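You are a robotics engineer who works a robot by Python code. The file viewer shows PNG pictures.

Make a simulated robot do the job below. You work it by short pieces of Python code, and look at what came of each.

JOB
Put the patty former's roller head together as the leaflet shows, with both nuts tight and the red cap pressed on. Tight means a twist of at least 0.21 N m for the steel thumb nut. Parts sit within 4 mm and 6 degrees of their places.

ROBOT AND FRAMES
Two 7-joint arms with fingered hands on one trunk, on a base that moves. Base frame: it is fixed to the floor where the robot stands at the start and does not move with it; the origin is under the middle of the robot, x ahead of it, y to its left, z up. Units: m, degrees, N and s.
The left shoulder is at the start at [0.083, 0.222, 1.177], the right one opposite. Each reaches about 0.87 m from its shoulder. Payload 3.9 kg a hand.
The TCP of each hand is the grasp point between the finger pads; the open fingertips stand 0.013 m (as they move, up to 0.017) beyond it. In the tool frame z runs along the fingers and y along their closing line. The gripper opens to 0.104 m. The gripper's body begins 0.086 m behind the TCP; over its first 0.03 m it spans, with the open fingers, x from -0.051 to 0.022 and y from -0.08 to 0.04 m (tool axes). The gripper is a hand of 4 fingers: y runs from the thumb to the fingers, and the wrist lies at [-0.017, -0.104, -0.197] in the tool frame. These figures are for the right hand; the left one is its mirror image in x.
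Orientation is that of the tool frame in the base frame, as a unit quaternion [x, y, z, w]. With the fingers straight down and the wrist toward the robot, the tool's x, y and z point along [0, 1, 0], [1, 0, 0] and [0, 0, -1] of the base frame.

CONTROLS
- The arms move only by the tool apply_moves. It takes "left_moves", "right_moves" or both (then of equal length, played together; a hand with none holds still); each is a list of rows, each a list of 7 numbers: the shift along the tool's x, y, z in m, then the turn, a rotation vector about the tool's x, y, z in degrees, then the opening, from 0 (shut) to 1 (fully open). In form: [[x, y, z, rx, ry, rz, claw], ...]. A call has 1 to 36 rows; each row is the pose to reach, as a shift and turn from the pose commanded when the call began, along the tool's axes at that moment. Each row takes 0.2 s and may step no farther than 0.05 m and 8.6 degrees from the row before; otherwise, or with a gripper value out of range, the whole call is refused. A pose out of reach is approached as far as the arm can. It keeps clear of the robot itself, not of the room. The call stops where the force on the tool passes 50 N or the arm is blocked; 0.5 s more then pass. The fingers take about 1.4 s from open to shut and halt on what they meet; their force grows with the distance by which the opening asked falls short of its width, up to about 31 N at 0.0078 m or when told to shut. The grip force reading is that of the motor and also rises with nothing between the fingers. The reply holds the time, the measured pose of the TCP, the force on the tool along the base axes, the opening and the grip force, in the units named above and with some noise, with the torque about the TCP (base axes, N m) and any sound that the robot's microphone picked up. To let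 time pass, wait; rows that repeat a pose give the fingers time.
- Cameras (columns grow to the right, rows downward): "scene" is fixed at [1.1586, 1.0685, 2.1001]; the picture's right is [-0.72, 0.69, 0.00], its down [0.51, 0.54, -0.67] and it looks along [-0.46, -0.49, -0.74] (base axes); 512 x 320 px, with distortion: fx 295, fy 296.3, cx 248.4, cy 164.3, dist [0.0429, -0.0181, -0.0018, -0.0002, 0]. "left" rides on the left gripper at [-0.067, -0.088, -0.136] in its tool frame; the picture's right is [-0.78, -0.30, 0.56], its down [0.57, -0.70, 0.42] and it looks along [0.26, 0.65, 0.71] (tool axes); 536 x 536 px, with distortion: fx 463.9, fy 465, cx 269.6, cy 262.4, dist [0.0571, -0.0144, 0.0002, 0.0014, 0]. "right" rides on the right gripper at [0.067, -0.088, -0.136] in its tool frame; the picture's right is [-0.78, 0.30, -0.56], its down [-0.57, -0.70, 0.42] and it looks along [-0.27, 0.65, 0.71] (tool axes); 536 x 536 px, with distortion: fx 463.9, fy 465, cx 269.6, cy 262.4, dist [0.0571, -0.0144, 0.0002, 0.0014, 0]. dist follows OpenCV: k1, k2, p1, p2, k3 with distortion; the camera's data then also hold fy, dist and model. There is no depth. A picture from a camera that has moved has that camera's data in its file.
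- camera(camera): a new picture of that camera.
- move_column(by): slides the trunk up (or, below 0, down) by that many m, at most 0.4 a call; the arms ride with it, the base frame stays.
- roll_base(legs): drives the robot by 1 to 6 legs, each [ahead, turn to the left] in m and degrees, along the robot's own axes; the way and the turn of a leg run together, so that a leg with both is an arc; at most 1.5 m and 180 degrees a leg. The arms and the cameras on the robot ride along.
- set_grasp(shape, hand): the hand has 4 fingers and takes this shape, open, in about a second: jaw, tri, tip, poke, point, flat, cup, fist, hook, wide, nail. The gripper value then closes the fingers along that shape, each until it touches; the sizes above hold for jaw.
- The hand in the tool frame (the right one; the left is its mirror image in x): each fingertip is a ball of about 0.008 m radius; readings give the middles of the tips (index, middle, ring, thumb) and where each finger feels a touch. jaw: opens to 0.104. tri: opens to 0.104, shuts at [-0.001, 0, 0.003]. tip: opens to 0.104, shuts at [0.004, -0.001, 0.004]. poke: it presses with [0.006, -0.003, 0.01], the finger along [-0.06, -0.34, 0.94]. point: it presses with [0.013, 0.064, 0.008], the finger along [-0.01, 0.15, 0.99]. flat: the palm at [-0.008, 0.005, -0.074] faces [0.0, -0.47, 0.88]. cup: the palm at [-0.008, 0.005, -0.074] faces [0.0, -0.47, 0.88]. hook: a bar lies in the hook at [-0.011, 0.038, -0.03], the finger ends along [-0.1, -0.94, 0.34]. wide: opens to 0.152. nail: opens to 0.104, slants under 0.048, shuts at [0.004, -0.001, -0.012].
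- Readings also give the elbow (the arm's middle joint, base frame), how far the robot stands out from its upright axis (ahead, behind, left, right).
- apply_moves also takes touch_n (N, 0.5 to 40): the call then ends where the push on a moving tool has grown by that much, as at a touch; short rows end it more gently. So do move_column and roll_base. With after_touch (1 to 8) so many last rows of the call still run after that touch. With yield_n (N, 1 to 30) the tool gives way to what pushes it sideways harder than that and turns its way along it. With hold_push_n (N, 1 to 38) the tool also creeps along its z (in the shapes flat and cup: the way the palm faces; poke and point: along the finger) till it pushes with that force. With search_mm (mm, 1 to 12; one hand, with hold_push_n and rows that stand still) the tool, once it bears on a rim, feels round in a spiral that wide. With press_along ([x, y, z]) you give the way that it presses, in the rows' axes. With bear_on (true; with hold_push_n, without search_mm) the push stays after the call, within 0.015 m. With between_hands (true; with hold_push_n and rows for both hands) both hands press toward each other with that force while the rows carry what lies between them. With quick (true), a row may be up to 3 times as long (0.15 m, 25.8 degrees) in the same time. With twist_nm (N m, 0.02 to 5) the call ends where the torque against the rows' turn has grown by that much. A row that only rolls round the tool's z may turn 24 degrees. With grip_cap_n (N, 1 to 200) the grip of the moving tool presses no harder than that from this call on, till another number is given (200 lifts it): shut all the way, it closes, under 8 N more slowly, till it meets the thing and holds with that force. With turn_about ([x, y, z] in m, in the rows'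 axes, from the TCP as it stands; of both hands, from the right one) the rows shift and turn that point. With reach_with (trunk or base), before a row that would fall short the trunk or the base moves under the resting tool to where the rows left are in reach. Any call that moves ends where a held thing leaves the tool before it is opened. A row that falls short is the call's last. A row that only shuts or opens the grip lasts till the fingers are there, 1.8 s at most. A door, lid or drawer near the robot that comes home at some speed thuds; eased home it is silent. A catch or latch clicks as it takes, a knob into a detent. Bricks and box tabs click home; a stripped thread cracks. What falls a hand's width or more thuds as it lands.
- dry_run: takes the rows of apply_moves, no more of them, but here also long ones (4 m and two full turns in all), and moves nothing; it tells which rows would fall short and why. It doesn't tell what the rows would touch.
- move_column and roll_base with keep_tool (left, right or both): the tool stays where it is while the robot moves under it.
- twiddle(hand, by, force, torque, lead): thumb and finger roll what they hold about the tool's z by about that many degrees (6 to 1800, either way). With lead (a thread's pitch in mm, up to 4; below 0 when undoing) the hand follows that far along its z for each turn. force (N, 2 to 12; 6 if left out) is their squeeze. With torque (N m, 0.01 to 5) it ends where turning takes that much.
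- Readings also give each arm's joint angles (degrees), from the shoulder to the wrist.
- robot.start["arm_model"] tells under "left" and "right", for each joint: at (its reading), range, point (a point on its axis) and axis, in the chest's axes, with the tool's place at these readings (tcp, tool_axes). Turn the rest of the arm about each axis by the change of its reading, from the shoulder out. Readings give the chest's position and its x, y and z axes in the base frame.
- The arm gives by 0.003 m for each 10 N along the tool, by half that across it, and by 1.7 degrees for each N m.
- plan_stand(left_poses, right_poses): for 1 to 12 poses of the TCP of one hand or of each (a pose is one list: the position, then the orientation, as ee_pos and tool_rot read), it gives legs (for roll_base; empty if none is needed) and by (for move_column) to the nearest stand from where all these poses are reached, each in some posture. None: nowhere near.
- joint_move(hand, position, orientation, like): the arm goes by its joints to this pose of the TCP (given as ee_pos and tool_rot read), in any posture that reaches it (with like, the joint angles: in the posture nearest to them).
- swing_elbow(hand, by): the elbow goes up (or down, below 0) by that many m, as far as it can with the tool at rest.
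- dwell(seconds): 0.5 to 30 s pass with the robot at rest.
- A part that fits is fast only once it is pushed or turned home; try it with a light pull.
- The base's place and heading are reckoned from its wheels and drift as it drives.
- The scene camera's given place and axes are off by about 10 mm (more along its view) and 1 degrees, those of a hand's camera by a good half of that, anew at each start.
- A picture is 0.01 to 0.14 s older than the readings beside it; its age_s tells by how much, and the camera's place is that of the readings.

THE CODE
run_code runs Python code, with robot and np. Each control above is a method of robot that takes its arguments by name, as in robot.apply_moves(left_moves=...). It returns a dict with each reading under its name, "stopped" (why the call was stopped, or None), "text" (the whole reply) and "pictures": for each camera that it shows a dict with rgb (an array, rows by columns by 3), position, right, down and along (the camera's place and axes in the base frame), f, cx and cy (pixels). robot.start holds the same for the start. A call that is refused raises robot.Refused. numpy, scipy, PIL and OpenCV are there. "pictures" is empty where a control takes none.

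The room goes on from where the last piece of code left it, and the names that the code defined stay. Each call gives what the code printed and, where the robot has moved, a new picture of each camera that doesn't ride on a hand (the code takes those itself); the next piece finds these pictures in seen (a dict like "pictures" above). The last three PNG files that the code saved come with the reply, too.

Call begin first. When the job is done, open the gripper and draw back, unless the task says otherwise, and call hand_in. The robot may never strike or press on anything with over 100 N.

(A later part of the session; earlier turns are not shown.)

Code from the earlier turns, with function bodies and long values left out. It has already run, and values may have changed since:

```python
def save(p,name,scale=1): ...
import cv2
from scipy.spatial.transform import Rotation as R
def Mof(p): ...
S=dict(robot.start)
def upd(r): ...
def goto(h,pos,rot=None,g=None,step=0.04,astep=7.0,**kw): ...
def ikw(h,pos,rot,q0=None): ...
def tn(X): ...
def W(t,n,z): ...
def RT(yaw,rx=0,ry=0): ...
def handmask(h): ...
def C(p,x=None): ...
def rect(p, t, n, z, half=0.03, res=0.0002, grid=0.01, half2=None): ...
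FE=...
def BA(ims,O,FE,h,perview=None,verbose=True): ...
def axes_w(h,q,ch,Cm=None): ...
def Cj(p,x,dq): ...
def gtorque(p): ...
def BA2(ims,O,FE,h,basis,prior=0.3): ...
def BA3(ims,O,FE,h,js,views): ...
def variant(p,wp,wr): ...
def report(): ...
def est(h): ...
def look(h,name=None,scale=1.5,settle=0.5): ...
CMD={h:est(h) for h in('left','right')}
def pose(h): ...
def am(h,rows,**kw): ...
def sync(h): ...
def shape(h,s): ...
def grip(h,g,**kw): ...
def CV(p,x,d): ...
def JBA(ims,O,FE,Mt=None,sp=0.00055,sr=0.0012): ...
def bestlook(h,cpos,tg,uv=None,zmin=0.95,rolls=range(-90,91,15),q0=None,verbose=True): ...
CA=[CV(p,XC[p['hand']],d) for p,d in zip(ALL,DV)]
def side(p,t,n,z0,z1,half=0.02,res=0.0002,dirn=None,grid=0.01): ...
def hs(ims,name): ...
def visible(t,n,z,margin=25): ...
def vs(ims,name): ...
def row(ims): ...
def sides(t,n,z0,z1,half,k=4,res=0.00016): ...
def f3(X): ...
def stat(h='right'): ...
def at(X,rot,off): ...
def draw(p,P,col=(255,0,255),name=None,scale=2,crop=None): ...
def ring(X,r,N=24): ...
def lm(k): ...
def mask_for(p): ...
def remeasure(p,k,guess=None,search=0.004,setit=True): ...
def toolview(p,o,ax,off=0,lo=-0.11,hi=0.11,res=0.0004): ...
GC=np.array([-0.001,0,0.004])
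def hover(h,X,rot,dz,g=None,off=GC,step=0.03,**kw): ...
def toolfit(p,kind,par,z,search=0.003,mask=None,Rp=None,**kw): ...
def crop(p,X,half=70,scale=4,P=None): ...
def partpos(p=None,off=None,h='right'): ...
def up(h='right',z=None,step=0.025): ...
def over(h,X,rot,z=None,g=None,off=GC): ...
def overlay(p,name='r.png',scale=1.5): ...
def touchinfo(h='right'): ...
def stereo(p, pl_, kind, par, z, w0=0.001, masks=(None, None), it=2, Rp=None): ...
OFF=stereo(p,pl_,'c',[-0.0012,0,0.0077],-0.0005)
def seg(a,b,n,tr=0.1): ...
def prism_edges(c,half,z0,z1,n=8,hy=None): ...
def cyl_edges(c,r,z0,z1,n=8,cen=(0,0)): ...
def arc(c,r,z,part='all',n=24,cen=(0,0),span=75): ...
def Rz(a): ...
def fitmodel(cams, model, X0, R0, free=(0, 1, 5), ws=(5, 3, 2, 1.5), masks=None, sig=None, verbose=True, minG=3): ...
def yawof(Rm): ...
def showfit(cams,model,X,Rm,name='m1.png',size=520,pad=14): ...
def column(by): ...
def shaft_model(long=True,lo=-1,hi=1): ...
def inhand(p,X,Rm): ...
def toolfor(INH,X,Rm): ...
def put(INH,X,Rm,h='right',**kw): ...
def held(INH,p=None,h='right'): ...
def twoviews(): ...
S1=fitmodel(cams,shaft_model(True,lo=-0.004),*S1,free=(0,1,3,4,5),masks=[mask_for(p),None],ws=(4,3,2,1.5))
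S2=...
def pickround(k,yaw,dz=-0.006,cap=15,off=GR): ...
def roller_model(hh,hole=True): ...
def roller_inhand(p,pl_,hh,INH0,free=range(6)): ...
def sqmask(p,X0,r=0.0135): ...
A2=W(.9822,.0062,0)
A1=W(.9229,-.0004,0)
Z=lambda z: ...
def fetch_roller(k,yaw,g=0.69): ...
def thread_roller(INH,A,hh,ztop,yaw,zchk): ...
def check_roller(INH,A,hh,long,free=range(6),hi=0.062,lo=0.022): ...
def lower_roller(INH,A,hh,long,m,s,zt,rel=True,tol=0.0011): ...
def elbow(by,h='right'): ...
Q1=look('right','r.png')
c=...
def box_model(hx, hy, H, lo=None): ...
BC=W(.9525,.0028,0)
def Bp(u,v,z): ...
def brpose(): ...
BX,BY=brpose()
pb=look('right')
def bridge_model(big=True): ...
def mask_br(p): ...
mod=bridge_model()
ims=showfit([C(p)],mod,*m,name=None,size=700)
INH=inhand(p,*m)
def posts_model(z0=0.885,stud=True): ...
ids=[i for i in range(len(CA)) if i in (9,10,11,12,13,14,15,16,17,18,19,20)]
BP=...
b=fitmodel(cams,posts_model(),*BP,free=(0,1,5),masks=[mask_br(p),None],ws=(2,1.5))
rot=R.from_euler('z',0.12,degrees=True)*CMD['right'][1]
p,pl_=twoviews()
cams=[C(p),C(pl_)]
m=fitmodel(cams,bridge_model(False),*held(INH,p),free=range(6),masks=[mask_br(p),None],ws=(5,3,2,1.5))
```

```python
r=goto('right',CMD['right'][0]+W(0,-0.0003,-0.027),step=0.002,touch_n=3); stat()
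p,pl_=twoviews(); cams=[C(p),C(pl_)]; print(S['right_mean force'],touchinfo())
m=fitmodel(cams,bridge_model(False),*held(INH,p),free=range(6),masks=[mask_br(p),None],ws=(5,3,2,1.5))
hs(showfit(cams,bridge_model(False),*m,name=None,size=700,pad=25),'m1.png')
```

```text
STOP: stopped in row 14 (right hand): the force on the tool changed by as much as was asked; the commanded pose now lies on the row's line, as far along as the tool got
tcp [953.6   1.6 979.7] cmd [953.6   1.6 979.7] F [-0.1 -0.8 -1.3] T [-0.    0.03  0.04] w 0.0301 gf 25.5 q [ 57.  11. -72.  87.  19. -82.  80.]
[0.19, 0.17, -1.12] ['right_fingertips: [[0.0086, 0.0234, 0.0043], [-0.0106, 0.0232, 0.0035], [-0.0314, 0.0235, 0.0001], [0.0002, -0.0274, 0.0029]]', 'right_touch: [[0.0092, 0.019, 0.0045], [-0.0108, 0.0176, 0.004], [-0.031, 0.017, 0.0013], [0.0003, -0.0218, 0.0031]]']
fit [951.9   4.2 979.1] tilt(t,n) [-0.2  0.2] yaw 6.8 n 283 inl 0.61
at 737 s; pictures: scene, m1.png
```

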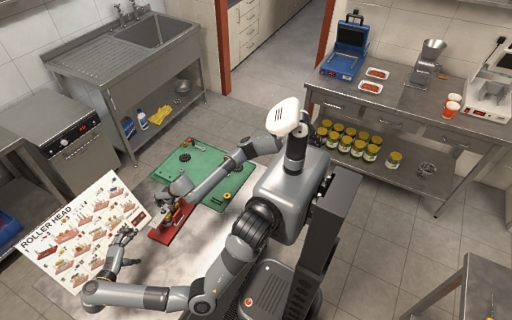

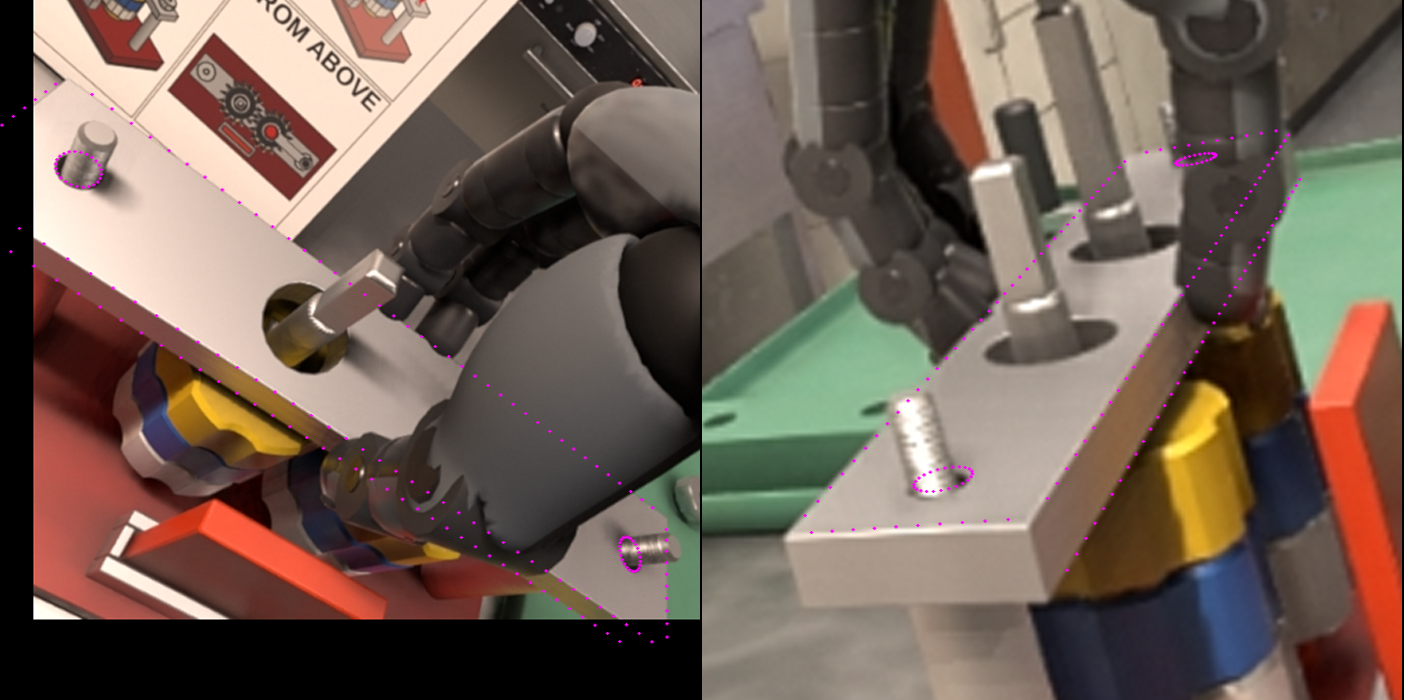

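```python
goto('right',CMD['right'][0]+W(0,-0.001,0.0005),step=0.001)
grip('right',0.5); goto('right',CMD['right'][0]+Z(0.09),step=0.012); up(z=1.10)
p,pl_=twoviews(); cams=[C(p),C(pl_)]
BRG=fitmodel(cams,bridge_model(False),BC+Z(0.978),Rz(6.7),free=range(6),masks=[mask_for(p),None],ws=(4,3,2,1.5))
goto('right',W(0.76,0.06,1.10),RT(20),step=0.03); shape('right','tri'); column(0.05)
hover('right',lm('bushC')+W(0,-0.03,0),RT(50),0.12,g=0.43); Q3=look('right'); remeasure(Q3,'bushC')
hs([rect(q,0.72,0.15,0.876,0.055,0.00022,0.01) for q in (C(Q3),C(Q1),CA[25])],'m1.png'); stat()
```

```text
fit [954.9   3.7 979.3] tilt(t,n) [ 0.  -0.8] yaw 6.5 n 248 inl 0.71
chest [0.6039, 0.7493, 1.3499] elbows [1191.7  397.  1133.2] [ 390.7  275.3 1221.6]
bushC [709.  153.1  17.1] [] inl 1.0 shift [1.5 0.1]
tcp [ 709.   123.3 1010. ] cmd [ 708.3  123.6 1009.8] F [ 0.5  0.4 -0.7] T [-0.01 -0.04  0.  ] w 0.0438 gf 0.1 q [ 27.  69. -60. 137.  36. -48.  30.]
at 752 s; pictures: scene, m1.png
```

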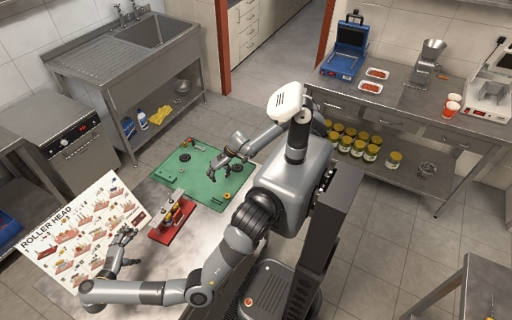

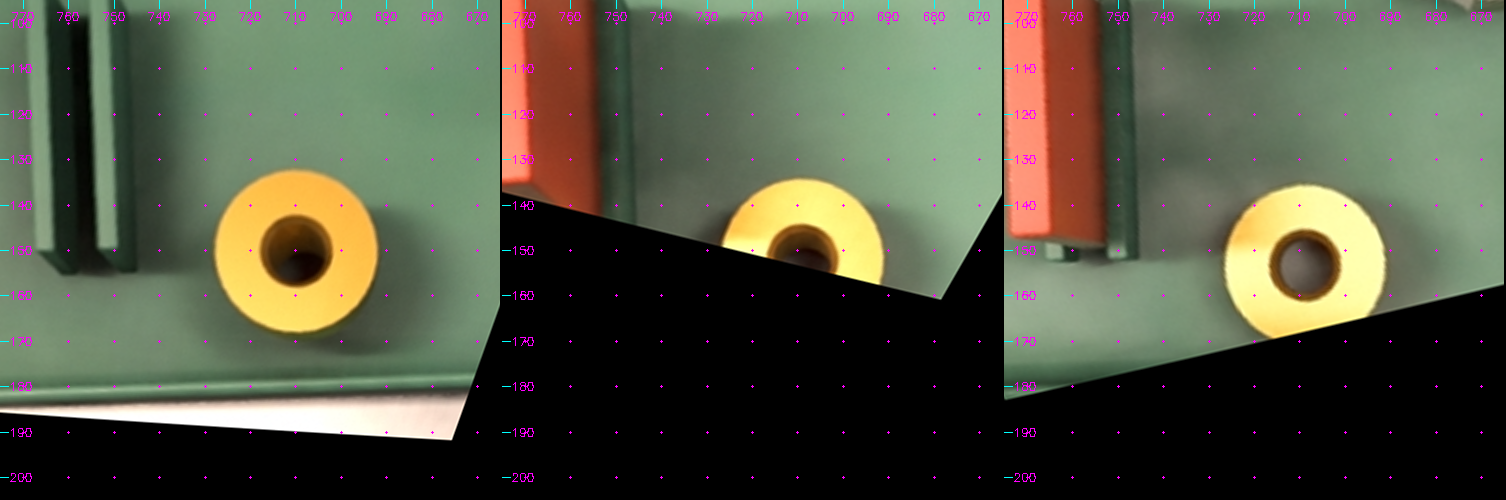

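```python
rot=RT(48); hover('right',lm('bushC'),rot,0.045,step=0.015)
p=look('right'); r=remeasure(p,'bushC'); assert r['inl']>0.6
pb=pickround('bushC',48,dz=-0.004,off=GC)
OFF=inhand(pb,lm('bushC'),Rz(0))[0]; print(OFF)
up(z=0.99,step=0.015); goto('right',W(0.76,0.04,1.08),RT(7),step=0.025); column(-0.05)
rot=RT(7); hover('right',A2,rot,1.09,off=OFF,step=0.025); hover('right',A2,rot,1.046,off=OFF,step=0.012)
p,pl_=twoviews(); stat()
r=toolfit(p,'c',[OFF[0],OFF[1],0.0077],OFF[2]-0.0005,w0=0.001); print(r['par']*1000,r['inl'])
c=tn(p['Pt']+p['Rt']@np.r_[r['par'][:2],OFF[2]-0.0005]); print(c)
hs([draw(p,ring(W(*c),.017),scale=1.5),side(C(pl_),c[0],c[1],0.96,1.07,0.04,0.00015)],'m1.png')
```

```text
bushC [707.5 152.5  17.1] [] inl 0.78125 shift [-1.5 -0.7]
STOP: stopped in row 5 (right hand): the force on the tool changed by as much as was asked; the commanded pose now lies on the row's line, as far along as the tool got
tcp [708.7 153.9 889.5] cmd [708.7 153.9 889.5] F [ 0.4 -0.4  1.4] T [-0.01  0.03  0.01] w 0.0443 gf 0.0 q [ 14.  58. -66. 123.  16. -40.  32.]
Traceback (most recent call last):
  File "code108", line 4, in <module>
    pb=pickround('bushC',48,dz=-0.004,off=GC)
  File "code71", line 21, in pickround
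    r=hover('right',lm(k),rot,dz,off=off,step=0.01,touch_n=3); stat(); assert not r['stopped']
                                                                              ^^^^^^^^^^^^^^^^
AssertionError
at 759 s; pictures: scene
```

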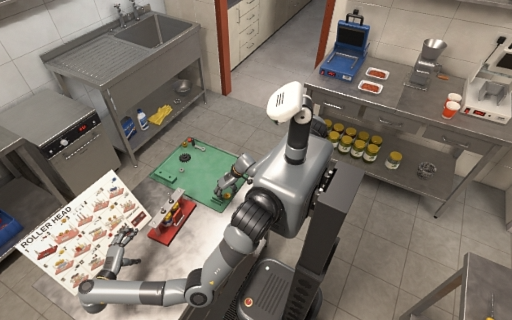

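```python
p=look('right'); print(touchinfo(),S['right_mean force']); overlay(p)
for tip in p['tips']: print(f3(p['Pt']+p['Rt']@tip))
```

```text
['right_fingertips: [[0.009, 0.0302, 0.0034], [-0.0112, 0.0302, 0.0043], [-0.0301, -0.0067, -0.0538], [0.0, -0.0305, 0.0033]]', 'right_touch: [-, -, -, [0.0036, -0.0351, 0.0126]]'] [-0.01, -0.02, 0.44]
[737.8 140.7 886.2]
[724.4 125.7 885.3]
[684.1 136.1 943.3]
[686.6 174.5 886.3]
at 762 s; pictures: scene, r.png
```

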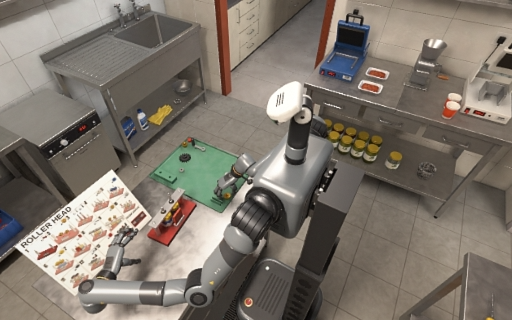

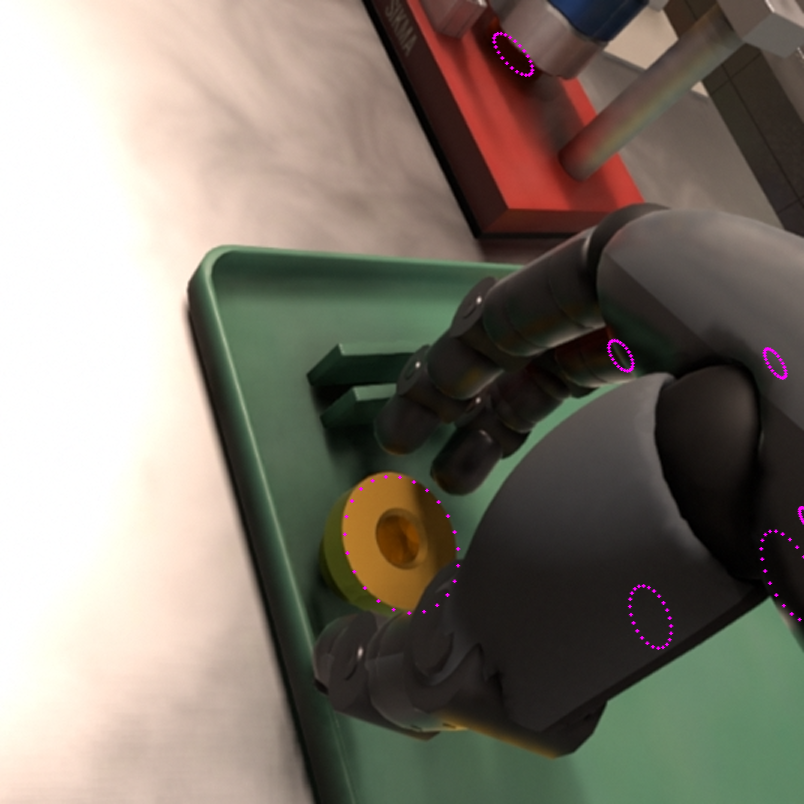

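```python
goto('right',CMD['right'][0]+Z(0.002),step=0.002); FE['bushC'][1][:2]=[0.708,0.1527]
rot=RT(58); hover('right',lm('bushC'),rot,0.0,g=0.375,step=0.002,astep=3)
pb=pickround('bushC',58,dz=-0.004,off=GC)
OFF=inhand(pb,lm('bushC'),Rz(0))[0]; print(OFF)
up(z=0.99,step=0.015); goto('right',W(0.76,0.04,1.08),RT(7),step=0.025); column(-0.05)
rot=RT(7); hover('right',A2,rot,1.09,off=OFF,step=0.025); hover('right',A2,rot,1.046,off=OFF,step=0.012)
p,pl_=twoviews(); stat()
r=toolfit(p,'c',[OFF[0],OFF[1],0.0077],OFF[2]-0.0005,w0=0.001); print(r['par']*1000,r['inl'])
c=tn(p['Pt']+p['Rt']@np.r_[r['par'][:2],OFF[2]-0.0005]); print(c)
hs([draw(p,ring(W(*c),.017),scale=1.5),side(C(pl_),c[0],c[1],0.96,1.07,0.04,0.00015)],'m1.png')
```

```text
tcp [708.9 153.3 885.9] cmd [708.6 153.5 886. ] F [-0.5 -1.   0.6] T [ 0.02 -0.02 -0.03] w 0.0386 gf 0.0 q [ 21.  61. -71. 122.  26. -35.  22.]
tcp [708.7 153.  885.5] cmd [708.7 153.4 885.8] F [ 0.1 -0.3 -0.2] T [-0.01  0.    0.  ] w 0.0246 gf 14.7 q [ 21.  61. -71. 122.  26. -35.  22.]
['right_fingertips: [[0.0091, 0.0196, 0.0042], [-0.0113, 0.0212, 0.0027], [-0.03, -0.0053, -0.0641], [0.0001, -0.0204, 0.0026]]', 'right_touch: [[0.0055, 0.0161, 0.0041], [-0.0095, 0.0154, 0.0032], -, [-0.0011, -0.0148, 0.003]]']
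[-0.0008 -0.0009  0.0004]
chest [0.605, 0.7504, 1.3015] elbows [1197.9  406.6 1086.9] [ 417.3  261.7 1165.8]
tcp [ 982.3    5.7 1045.6] cmd [ 983.1    5.4 1046.3] F [ 0.5 -0.6 -1.4] T [ 0.04 -0.04 -0.02] w 0.0238 gf 14.8 q [ 68.   8. -70.  87.  29. -87.  81.]
[-1.9082  1.477   7.7768] 0.96875
[0.9813 0.0035 1.0459]
at 781 s; pictures: scene, m1.png
```

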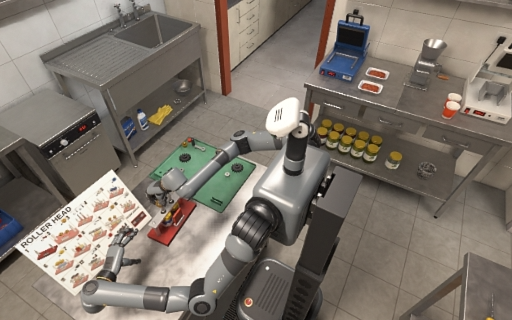

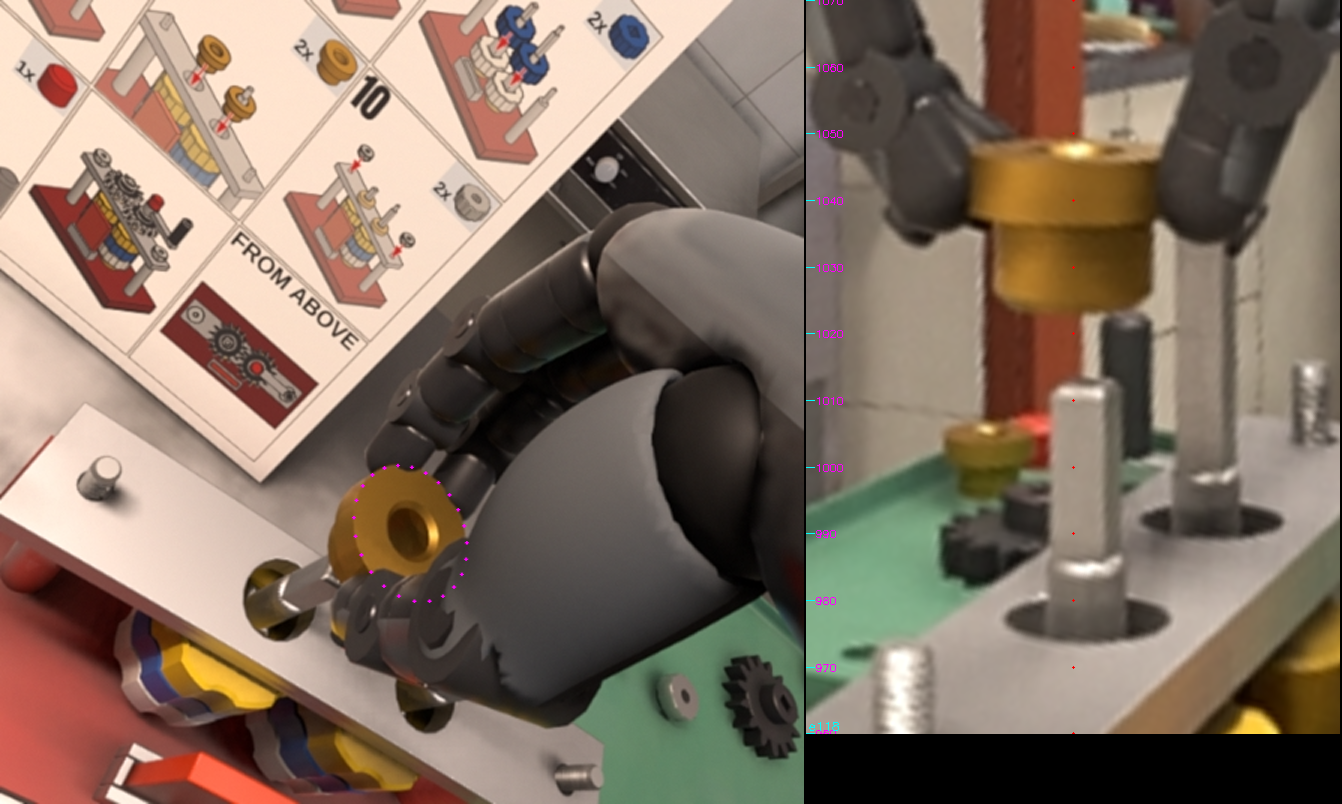

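```python
def bush_model(bore=True):
    def m(c):
        el=np.degrees(np.arctan2(c[2],np.hypot(c[0],c[1]))); E=[]
        if el>25:
            if bore: E.append(arc(c,0.0077,0,'all',32))
            E.append(arc(c,0.017,0,'all',32)); E.append(arc(c,0.017,-0.01,'near',24,span=60))
        else:
            E+=cyl_edges(c,0.012,-0.021,-0.011,6); E.append(arc(c,0.017,-0.01,'near',24,span=50)); E.append(arc(c,0.0115,-0.022,'near',16,span=50)); E.append(arc(c,0.017,0,'near',24,span=50))
        return np.vstack([e[0] for e in E]),np.vstack([e[1] for e in E])
    return m
def top_model(long,lo=0.086):
    return shaft_model(long,lo=lo)
cams=[C(p),C(pl_)]
m=fitmodel(cams,bush_model(),W(*c)+Z(0.001),Rz(7),free=(0,1,2),masks=[mask_for(p)|sqmask(p,W(*c),0.01),None],ws=(3,2,1.5)); INH=inhand(p,*m); print(INH[0])
s=fitmodel(cams,top_model(False),*S2,free=(0,1,5),masks=[mask_for(p),None],ws=(3,2,1.5))
b=fitmodel(cams,bridge_model(True),BC+Z(0.978),Rz(6.7),free=(0,1,2,5),masks=[mask_br(p),None],ws=(3,2,1.5))
vs([row(showfit(cams,bush_model(),*m,name=None,size=400)),row(showfit(cams,top_model(False),*s,name=None,size=400)),row(showfit(cams,bridge_model(),*b,name=None,size=600))],'m1.png')
```

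```text
fit [ 981.9    4.6 1047.4] tilt(t,n) [0. 0.] yaw 7.0 n 87 inl 0.64
[-0.0011  0.0005 -0.0016]
fit [980.8   5.7 894.8] tilt(t,n) [ 0.1 -0. ] yaw 8.1 n 74 inl 0.84
fit [952.8   3.4 978.4] tilt(t,n) [0. 0.] yaw 6.4 n 380 inl 0.73
at 781 s; pictures: m1.png
```

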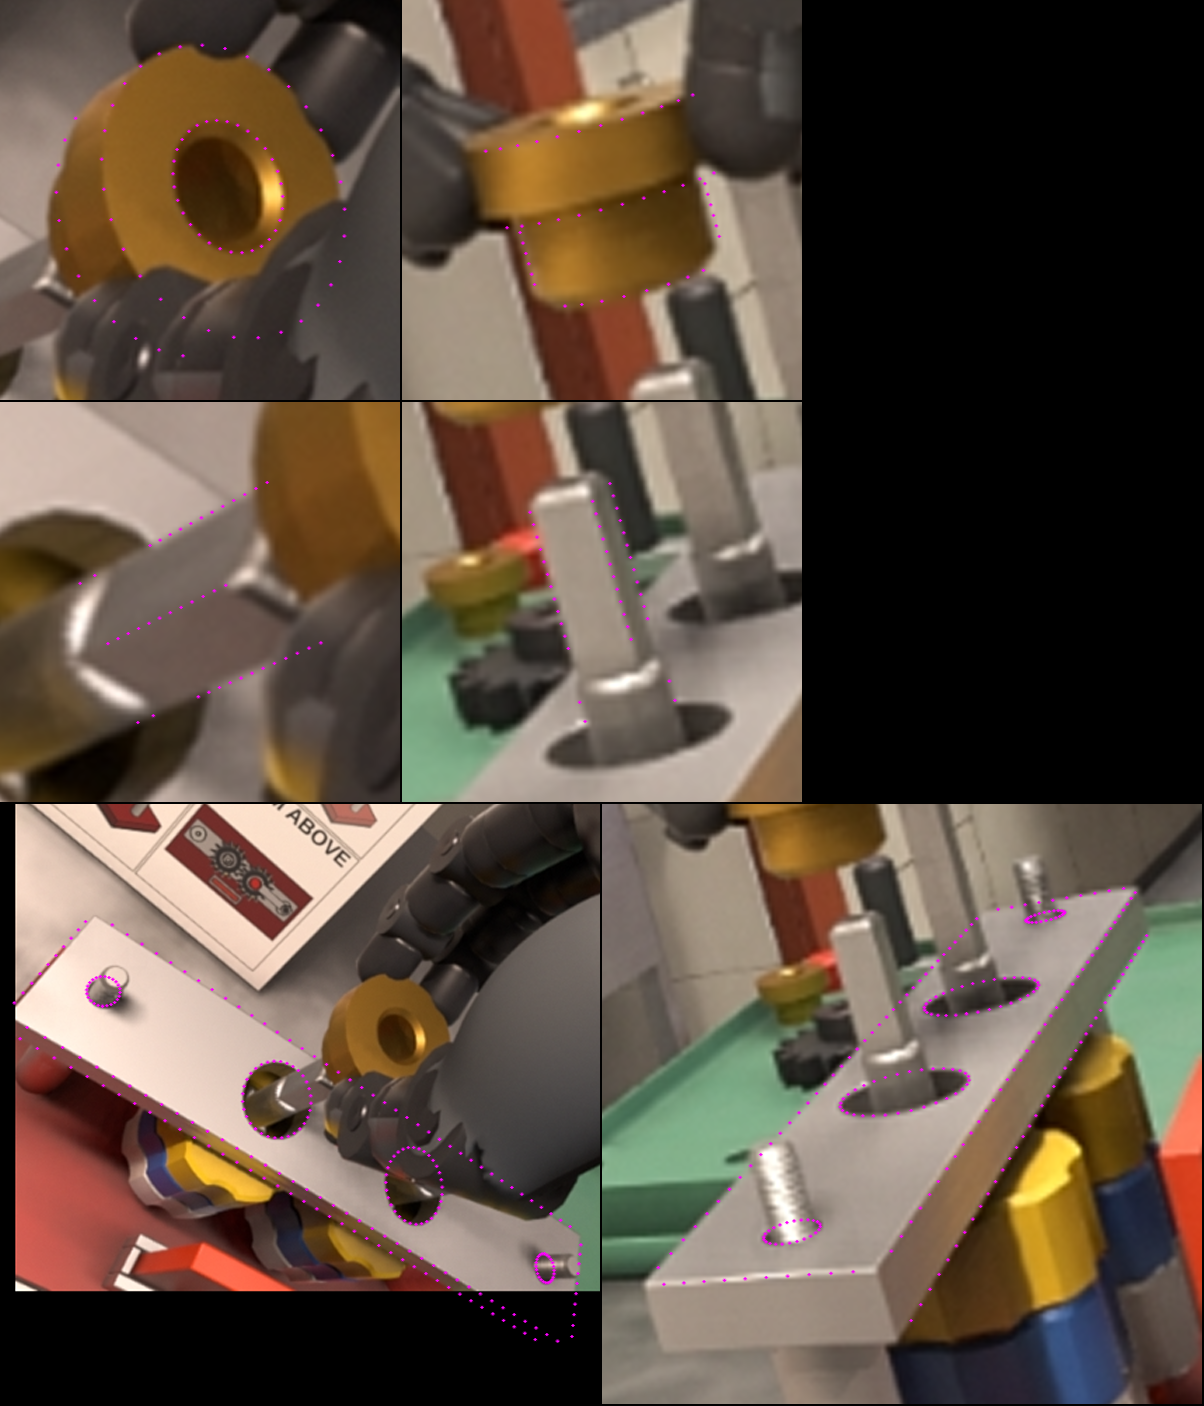

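```python
goto('right',CMD['right'][0]+W(-0.0002,0.0014,-0.008),step=0.003)
P=CMD['right'][0].copy(); P[2]=1.008
r=goto('right',P,step=0.002,touch_n=2.5); stat()
if not r['stopped']:
    P=CMD['right'][0]+W(0.0005,0.0003,0); P[2]=0.9905; r=goto('right',P,step=0.002,touch_n=2.5); stat()
p,pl_=twoviews(); print(S['right_mean force'],f3(held(INH,p)[0]))
hs([crop(p,held(INH,p)[0],90,3),side(C(pl_),.982,.006,0.96,1.05,0.04,0.00015)],'m1.png')
```

```text
tcp [ 982.2    7.3 1006.3] cmd [ 982.4    7.  1007.5] F [ 0.   0.4 -1.5] T [-0.01 -0.01 -0.04] w 0.0231 gf 14.8 q [ 65.   8. -73.  84.  26. -84.  82.]
tcp [983.    7.4 990. ] cmd [982.9   7.4 990.3] F [-0.1  0.   0.2] T [-0.03 -0.02  0.  ] w 0.023 gf 15.2 q [ 64.   7. -74.  83.  25. -82.  83.]
[0.54, -0.18, -0.29] [982.1   6.6 991.7]
at 791 s; pictures: scene, m1.png
```

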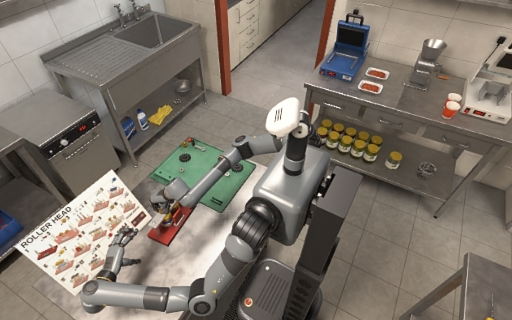

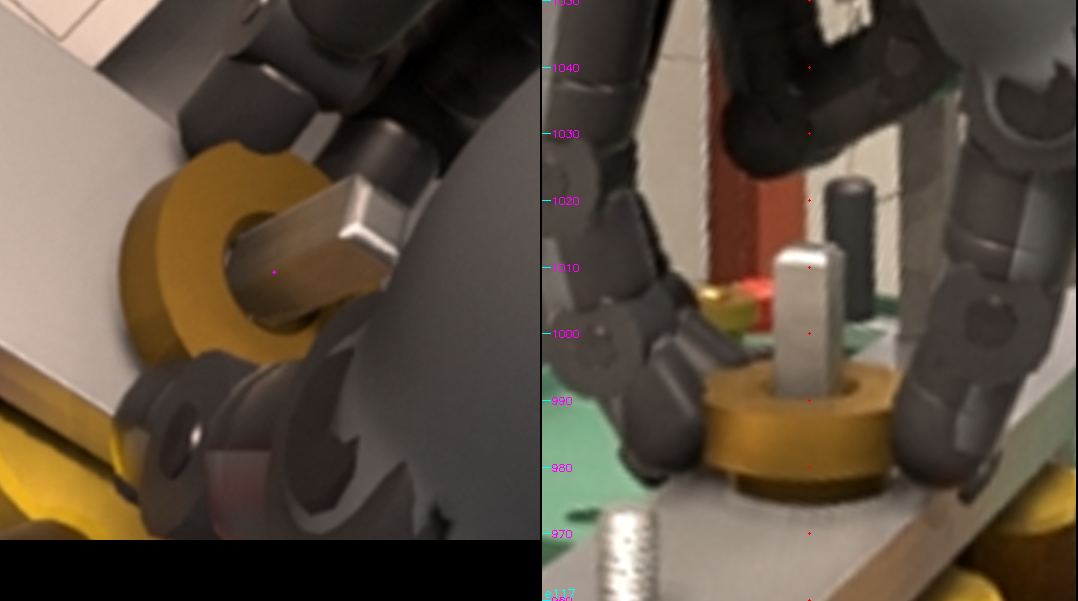

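```python
grip('right',0.38); goto('right',CMD['right'][0]+Z(0.05),step=0.008); up(z=1.10,step=0.02)
p,pl_=twoviews(); cams=[C(p),C(pl_)]
m=fitmodel(cams[:1],bush_model(False),W(.982,.006,.9885),Rz(7),free=(0,1),masks=[mask_for(p)],ws=(3,2,1.5))
im=side(C(pl_),.982,.006,0.96,1.05,0.04,0.00015)
goto('right',W(0.66,-0.13,1.08),RT(0),step=0.03); column(-0.12)
CN=[]
for t,n,z,yaw,rx in [(0.50,-0.20,1.0,0,5),(0.45,-0.20,1.0,15,0),(0.53,-0.22,0.99,-20,0)]:
    print(ikw('right',W(t,n,z),RT(yaw,rx),S['right_joint angles'])); goto('right',W(t,n,z),RT(yaw,rx),step=0.025); CN.append(look('right'))
stat(); hs([q['rgb'] for q in CN]+[im],'m1.png')
hs([rect(C(q),0.51,-0.25,0.877,0.06,0.00025,0.01) for q in CN],'m2.png')
```

```text
fit [981.1   7.1 988.5] tilt(t,n) [0. 0.] yaw 7.0 n 44 inl 0.57
chest [0.6044, 0.7505, 1.1833] elbows [1216.8  408.6  989.1] [ 423.7  213.  1144.8]
(array([ 59.9922,  49.2247, -40.3346,  70.5169,  55.6941, -73.0455,  27.0754]), np.float64(0.0001453441735171892), np.float64(41.95446767032092))
(array([ 55.2861,  52.5505, -32.0355,  68.1273,  64.8119, -67.0587,   2.287 ]), np.float64(0.00019323979071891184), np.float64(47.9412508809544))
(array([ 67.301 ,  49.3981, -58.9264,  71.5439,  48.9851, -70.4229,  59.5689]), np.float64(0.0002470534919636201), np.float64(44.57710586575047))
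tcp [ 529.9 -220.   989.9] cmd [ 529.9 -220.   989.8] F [ 0.5 -0.1 -0.3] T [0.04 0.02 0.01] w 0.0385 gf 0.0 q [ 62.  45. -48.  70.  42. -75.  55.]
at 810 s; pictures: scene, m2.png
```

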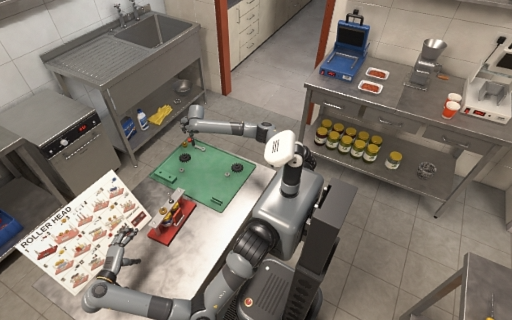

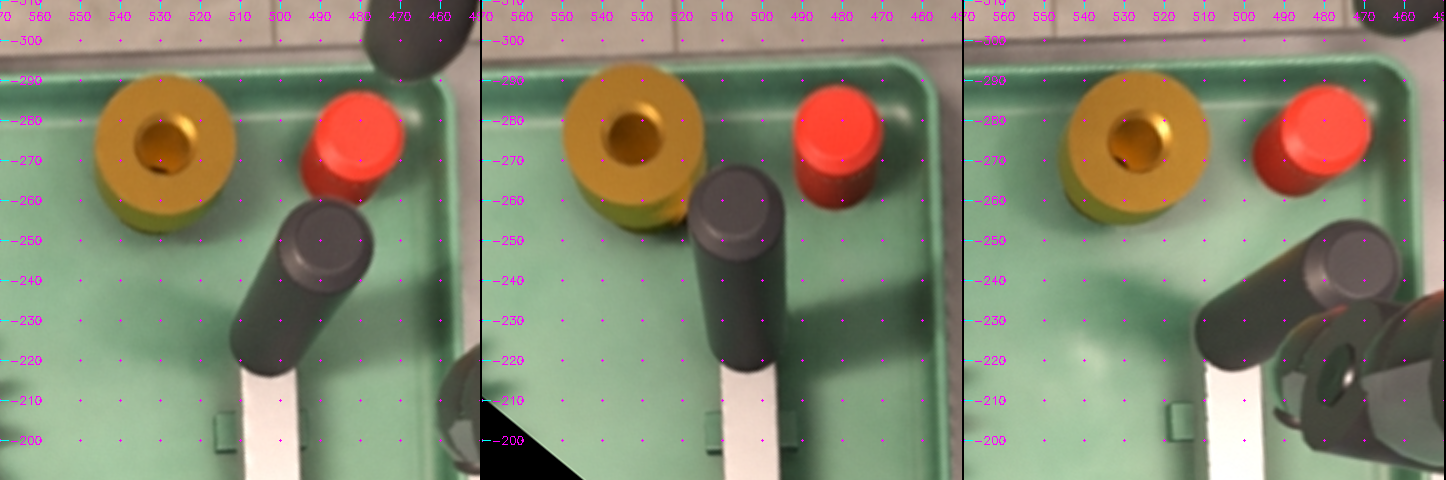

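```python
for q in CN: remeasure(q,'bushD',setit=False)
rot=RT(0); print(ikw('right',at(lm('bushD'),rot,GC),rot,S['right_joint angles']))
hover('right',lm('bushD'),rot,0.10,g=0.40,step=0.015); hover('right',lm('bushD'),rot,0.045,step=0.015)
p=look('right'); r=remeasure(p,'bushD',setit=False); assert r['inl']>0.5 and np.linalg.norm(r['par'][:2]-FE['bushD'][1][:2])<0.003
hover('right',lm('bushD'),rot,0.008,step=0.008,touch_n=3)
r=hover('right',lm('bushD'),rot,-0.004,step=0.002,touch_n=2.5); p=look('right'); stat(); print(touchinfo(),S['right_mean force']); overlay(p)
for tip in p['tips']: print(f3(p['Pt']+p['Rt']@tip))
```

```text
bushD [ 530.1 -268.4   16.9] [] inl 0.984375 shift [-0.7  1.3]
bushD [ 530.8 -269.5   16.9] [] inl 1.0 shift [-0.1  0.2]
bushD [ 530.3 -270.3   17. ] [] inl 0.96875 shift [-0.6 -0.6]
(array([ 68.4784,  32.5286, -59.1316,  37.6071,  61.0129, -47.8035,  22.8517]), np.float64(0.00017324656405143764), np.float64(35.60707929772882))
bushD [ 529.8 -269.8   17. ] [] inl 0.75 shift [-1.  -0.1]
tcp [ 531.9 -269.5  888. ] cmd [ 531.7 -269.6  887.3] F [-0.3 -0.8  1.5] T [-0.04  0.04  0.04] w 0.0404 gf 0.1 q [ 66.  30. -50.  36.  54. -50.  20.]
['right_fingertips: [[0.0097, 0.028, 0.0037], [-0.0106, 0.0288, 0.0042], [-0.0295, -0.0074, -0.0546], [0.0002, -0.0302, 0.0029]]', 'right_touch: [-, [-0.0126, 0.0269, 0.0116], -, -]'] [-0.09, -0.5, 0.76]
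[ 541.8 -297.4  884. ]
[ 521.5 -298.3  883.5]
[ 502.6 -262.2  942.3]
[ 532.2 -239.3  884.8]
at 820 s; pictures: scene, r.png
```

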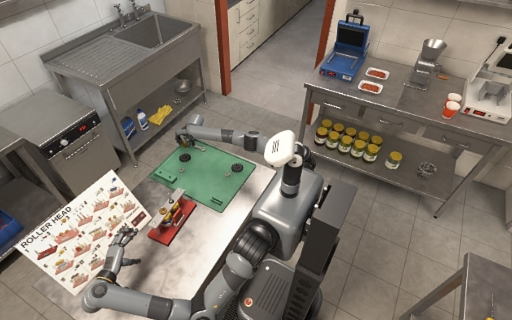

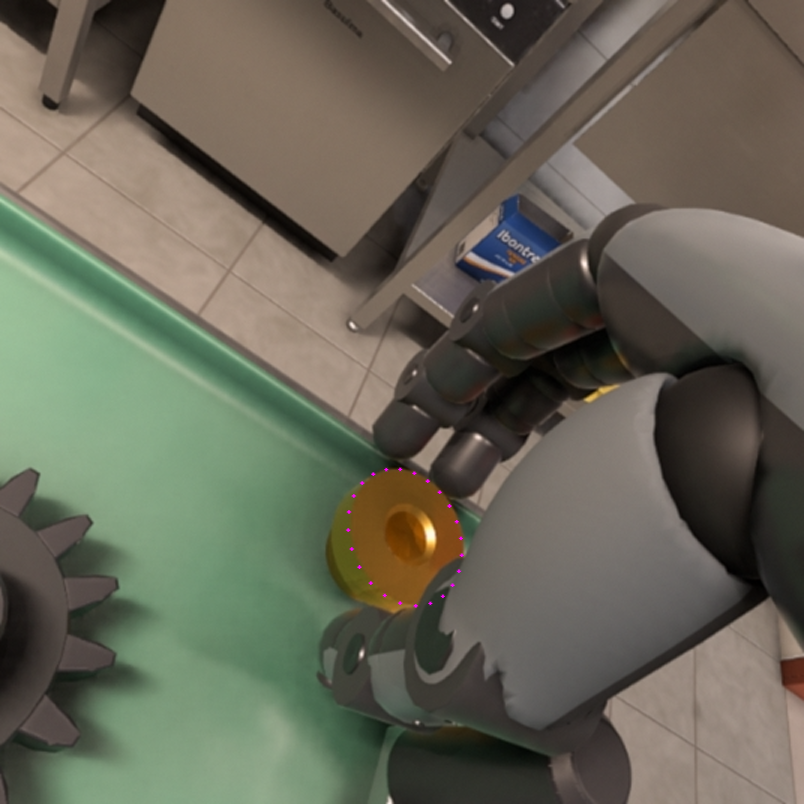

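```python
goto('right',CMD['right'][0]+W(-0.0006,0.0008,0.0025),step=0.003); stat()
pb=look('right'); grip('right',0.0,grip_cap_n=14); upd(robot.dwell(seconds=1)); stat(); print(touchinfo(),S['right_mean force'])
p0=look('right'); goto('right',CMD['right'][0]+W(0,0.002,0.02),step=0.004); p=look('right'); stat(); print(touchinfo(),S['right_mean force'])
hs([overlay(p0,None),overlay(p,None)],'m1.png')
```

```text
tcp [ 531.2 -268.5  889.5] cmd [ 531.2 -268.7  889.7] F [-0.5 -1.4 -0.3] T [0.02 0.02 0.02] w 0.0405 gf 0.1 q [ 66.  30. -49.  37.  54. -50.  20.]
tcp [ 531.7 -268.5  889.7] cmd [ 531.3 -268.7  889.7] F [ 0.2 -0.8  0.3] T [0.   0.01 0.  ] w 0.0264 gf 9.3 q [ 66.  30. -49.  37.  54. -50.  20.]
['right_fingertips: [[0.0097, 0.021, 0.0037], [-0.0099, 0.0216, 0.0036], [-0.0296, -0.0051, -0.0644], [0.0002, -0.0206, 0.0036]]', 'right_touch: [[0.0068, 0.0157, 0.0042], [-0.0086, 0.0157, 0.0043], -, [0.0007, -0.0148, 0.0038]]'] [0.22, -0.22, 0.2]
tcp [ 531.1 -266.9  908.9] cmd [ 531.2 -266.7  909.5] F [-1.   0.5 -1.5] T [ 0.05 -0.02  0.  ] w 0.0255 gf 14.4 q [ 66.  34. -51.  42.  54. -53.  23.]
['right_fingertips: [[0.0097, 0.021, 0.0037], [-0.0112, 0.0202, 0.0039], [-0.0293, -0.0041, -0.0637], [0.0002, -0.0206, 0.0036]]', 'right_touch: [[0.0071, 0.0159, 0.004], [-0.0084, 0.0148, 0.0024], -, [0.0019, -0.0151, 0.0034]]'] [0.03, 0.28, -1.02]
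at 829 s; pictures: scene, m1.png
```

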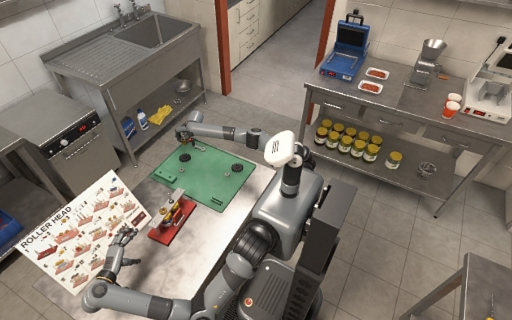

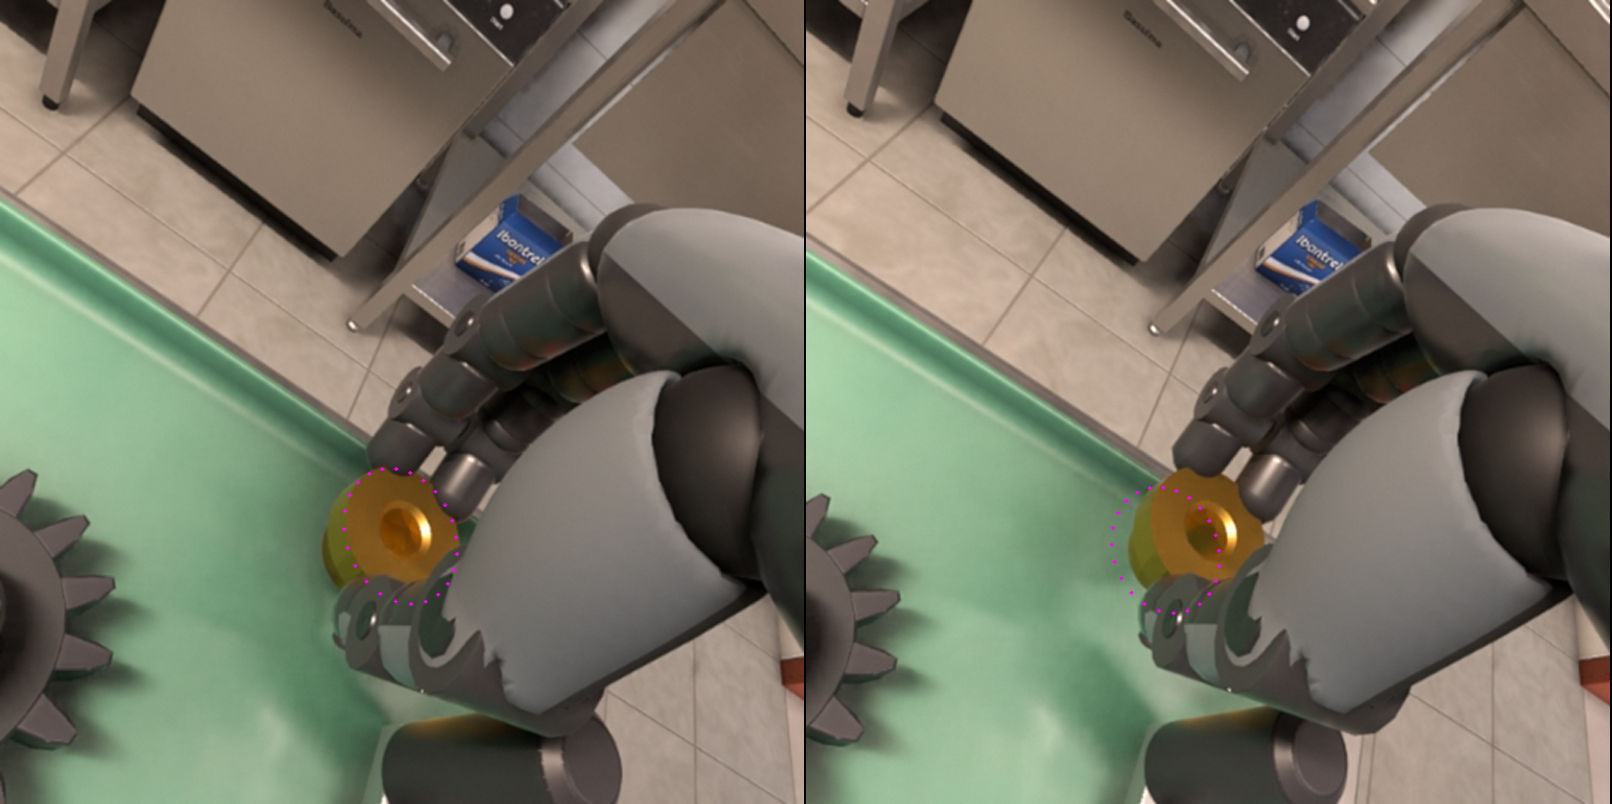

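```python
OFF=np.array([-0.0008,0.001,0.0018])
up(z=0.97,step=0.012); goto('right',W(0.66,-0.12,1.0),RT(5),step=0.02); column(0.10)
goto('right',W(0.76,-0.06,1.09),RT(7),step=0.02)
rot=RT(7); hover('right',A1,rot,1.09,off=OFF,step=0.02); hover('right',A1,rot,1.072,off=OFF,step=0.01)
p,pl_=twoviews(); stat(); cams=[C(p),C(pl_)]
r=toolfit(p,'c',[OFF[0],OFF[1],0.0077],OFF[2],w0=0.001); print(r['par']*1000,r['inl'])
c=p['Pt']+p['Rt']@np.r_[r['par'][:2],OFF[2]]
m=fitmodel(cams,bush_model(),c,Rz(7),free=(0,1,2,3,4),masks=[mask_for(p)|sqmask(p,c,0.01),None],ws=(3,2,1.5)); INH=inhand(p,*m); print(INH[0])
s=fitmodel(cams,top_model(True),*S1,free=(0,1,5),masks=[mask_for(p),None],ws=(3,2,1.5))
vs([row(showfit(cams,bush_model(),*m,name=None,size=400)),row(showfit(cams,top_model(True),*s,name=None,size=400))],'m1.png')
hs([side(C(pl_),.9229,-.0004,0.96,1.09,0.04,0.00015)],'m2.png')
```

```text
chest [0.6051, 0.7493, 1.2804] elbows [1198.4  408.4 1068.5] [ 408.5  250.9 1165.3]
tcp [ 923.4    1.8 1073.8] cmd [ 923.5    1.  1073.8] F [ 0.   0.  -0.7] T [-0.02  0.02  0.01] w 0.0251 gf 13.9 q [ 65.  18. -63. 100.  32. -94.  76.]
[-0.5357  1.1148  7.7053] 0.984375
fit [ 922.9    0.2 1072.5] tilt(t,n) [ 1.1 -0.9] yaw 7.0 n 91 inl 0.75
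[-0.0006  0.0012  0.0019]
fit [923.4  -1.2 894.8] tilt(t,n) [-0.  -0.2] yaw 7.3 n 91 inl 0.76
at 843 s; pictures: scene, m1.png, m2.png
```

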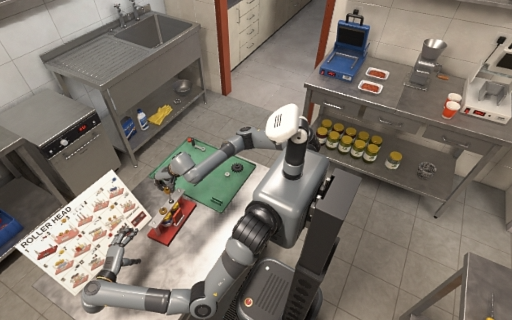

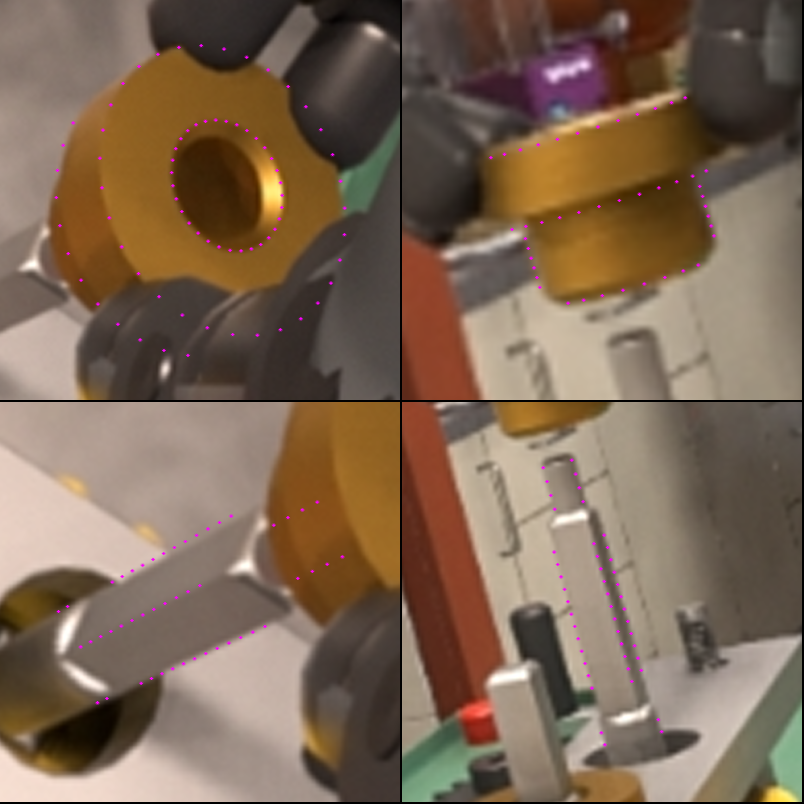

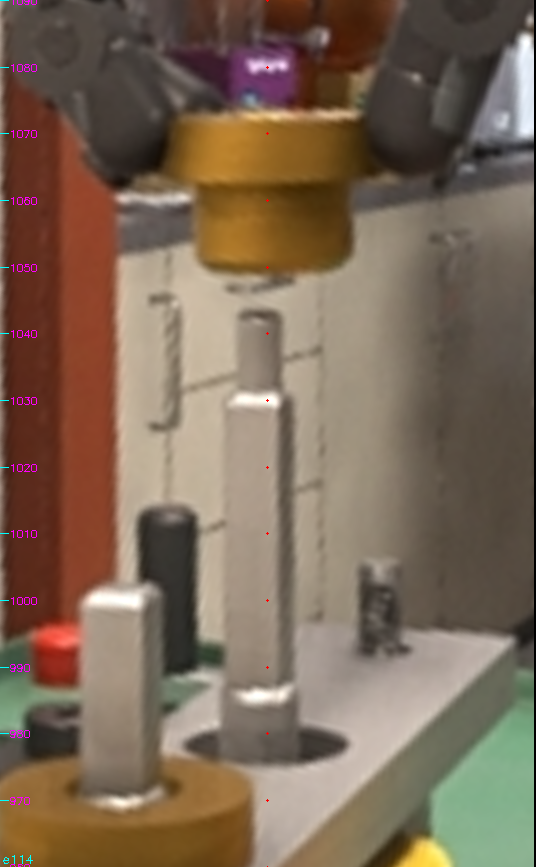

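```python
goto('right',CMD['right'][0]+W(0.0006,-0.002,-0.012),step=0.003,touch_n=2.5)
P=CMD['right'][0].copy(); P[2]=1.03
r=goto('right',P,step=0.003,touch_n=2.5); stat()
if not r['stopped']:
    P=CMD['right'][0]+W(-0.0003,0.0008,0); P[2]=1.008; r=goto('right',P,step=0.003,touch_n=2.5); stat()
if not r['stopped']:
    P=CMD['right'][0]+W(0,0.0003,0); P[2]=0.9915; r=goto('right',P,step=0.002,touch_n=2.5); stat()
p,pl_=twoviews(); print(S['right_mean force'],f3(held(INH,p)[0]))
hs([crop(p,held(INH,p)[0],90,3),side(C(pl_),.9229,-.0004,0.96,1.07,0.04,0.00015)],'m1.png')
```

```text
tcp [ 922.7   -0.6 1030.9] cmd [ 923.7   -0.6 1030.3] F [ 0.7 -0.4 -1.4] T [ 0.02  0.02 -0.01] w 0.0251 gf 14.0 q [ 62.  18. -67.  98.  28. -89.  78.]
tcp [ 922.9    0.3 1007.1] cmd [ 923.3    0.2 1007.7] F [ 0.5 -0.6 -1. ] T [-0.01 -0.01  0.01] w 0.0252 gf 14.2 q [ 61.  18. -69.  96.  26. -87.  78.]
tcp [922.7   0.5 991.1] cmd [923.1   0.5 991.4] F [-0.3 -0.9 -1.2] T [0.   0.04 0.  ] w 0.0251 gf 13.8 q [ 60.  17. -70.  95.  25. -85.  79.]
[-0.27, -0.43, -0.78] [922.4  -0.6 989.4]
at 854 s; pictures: scene, m1.png
```

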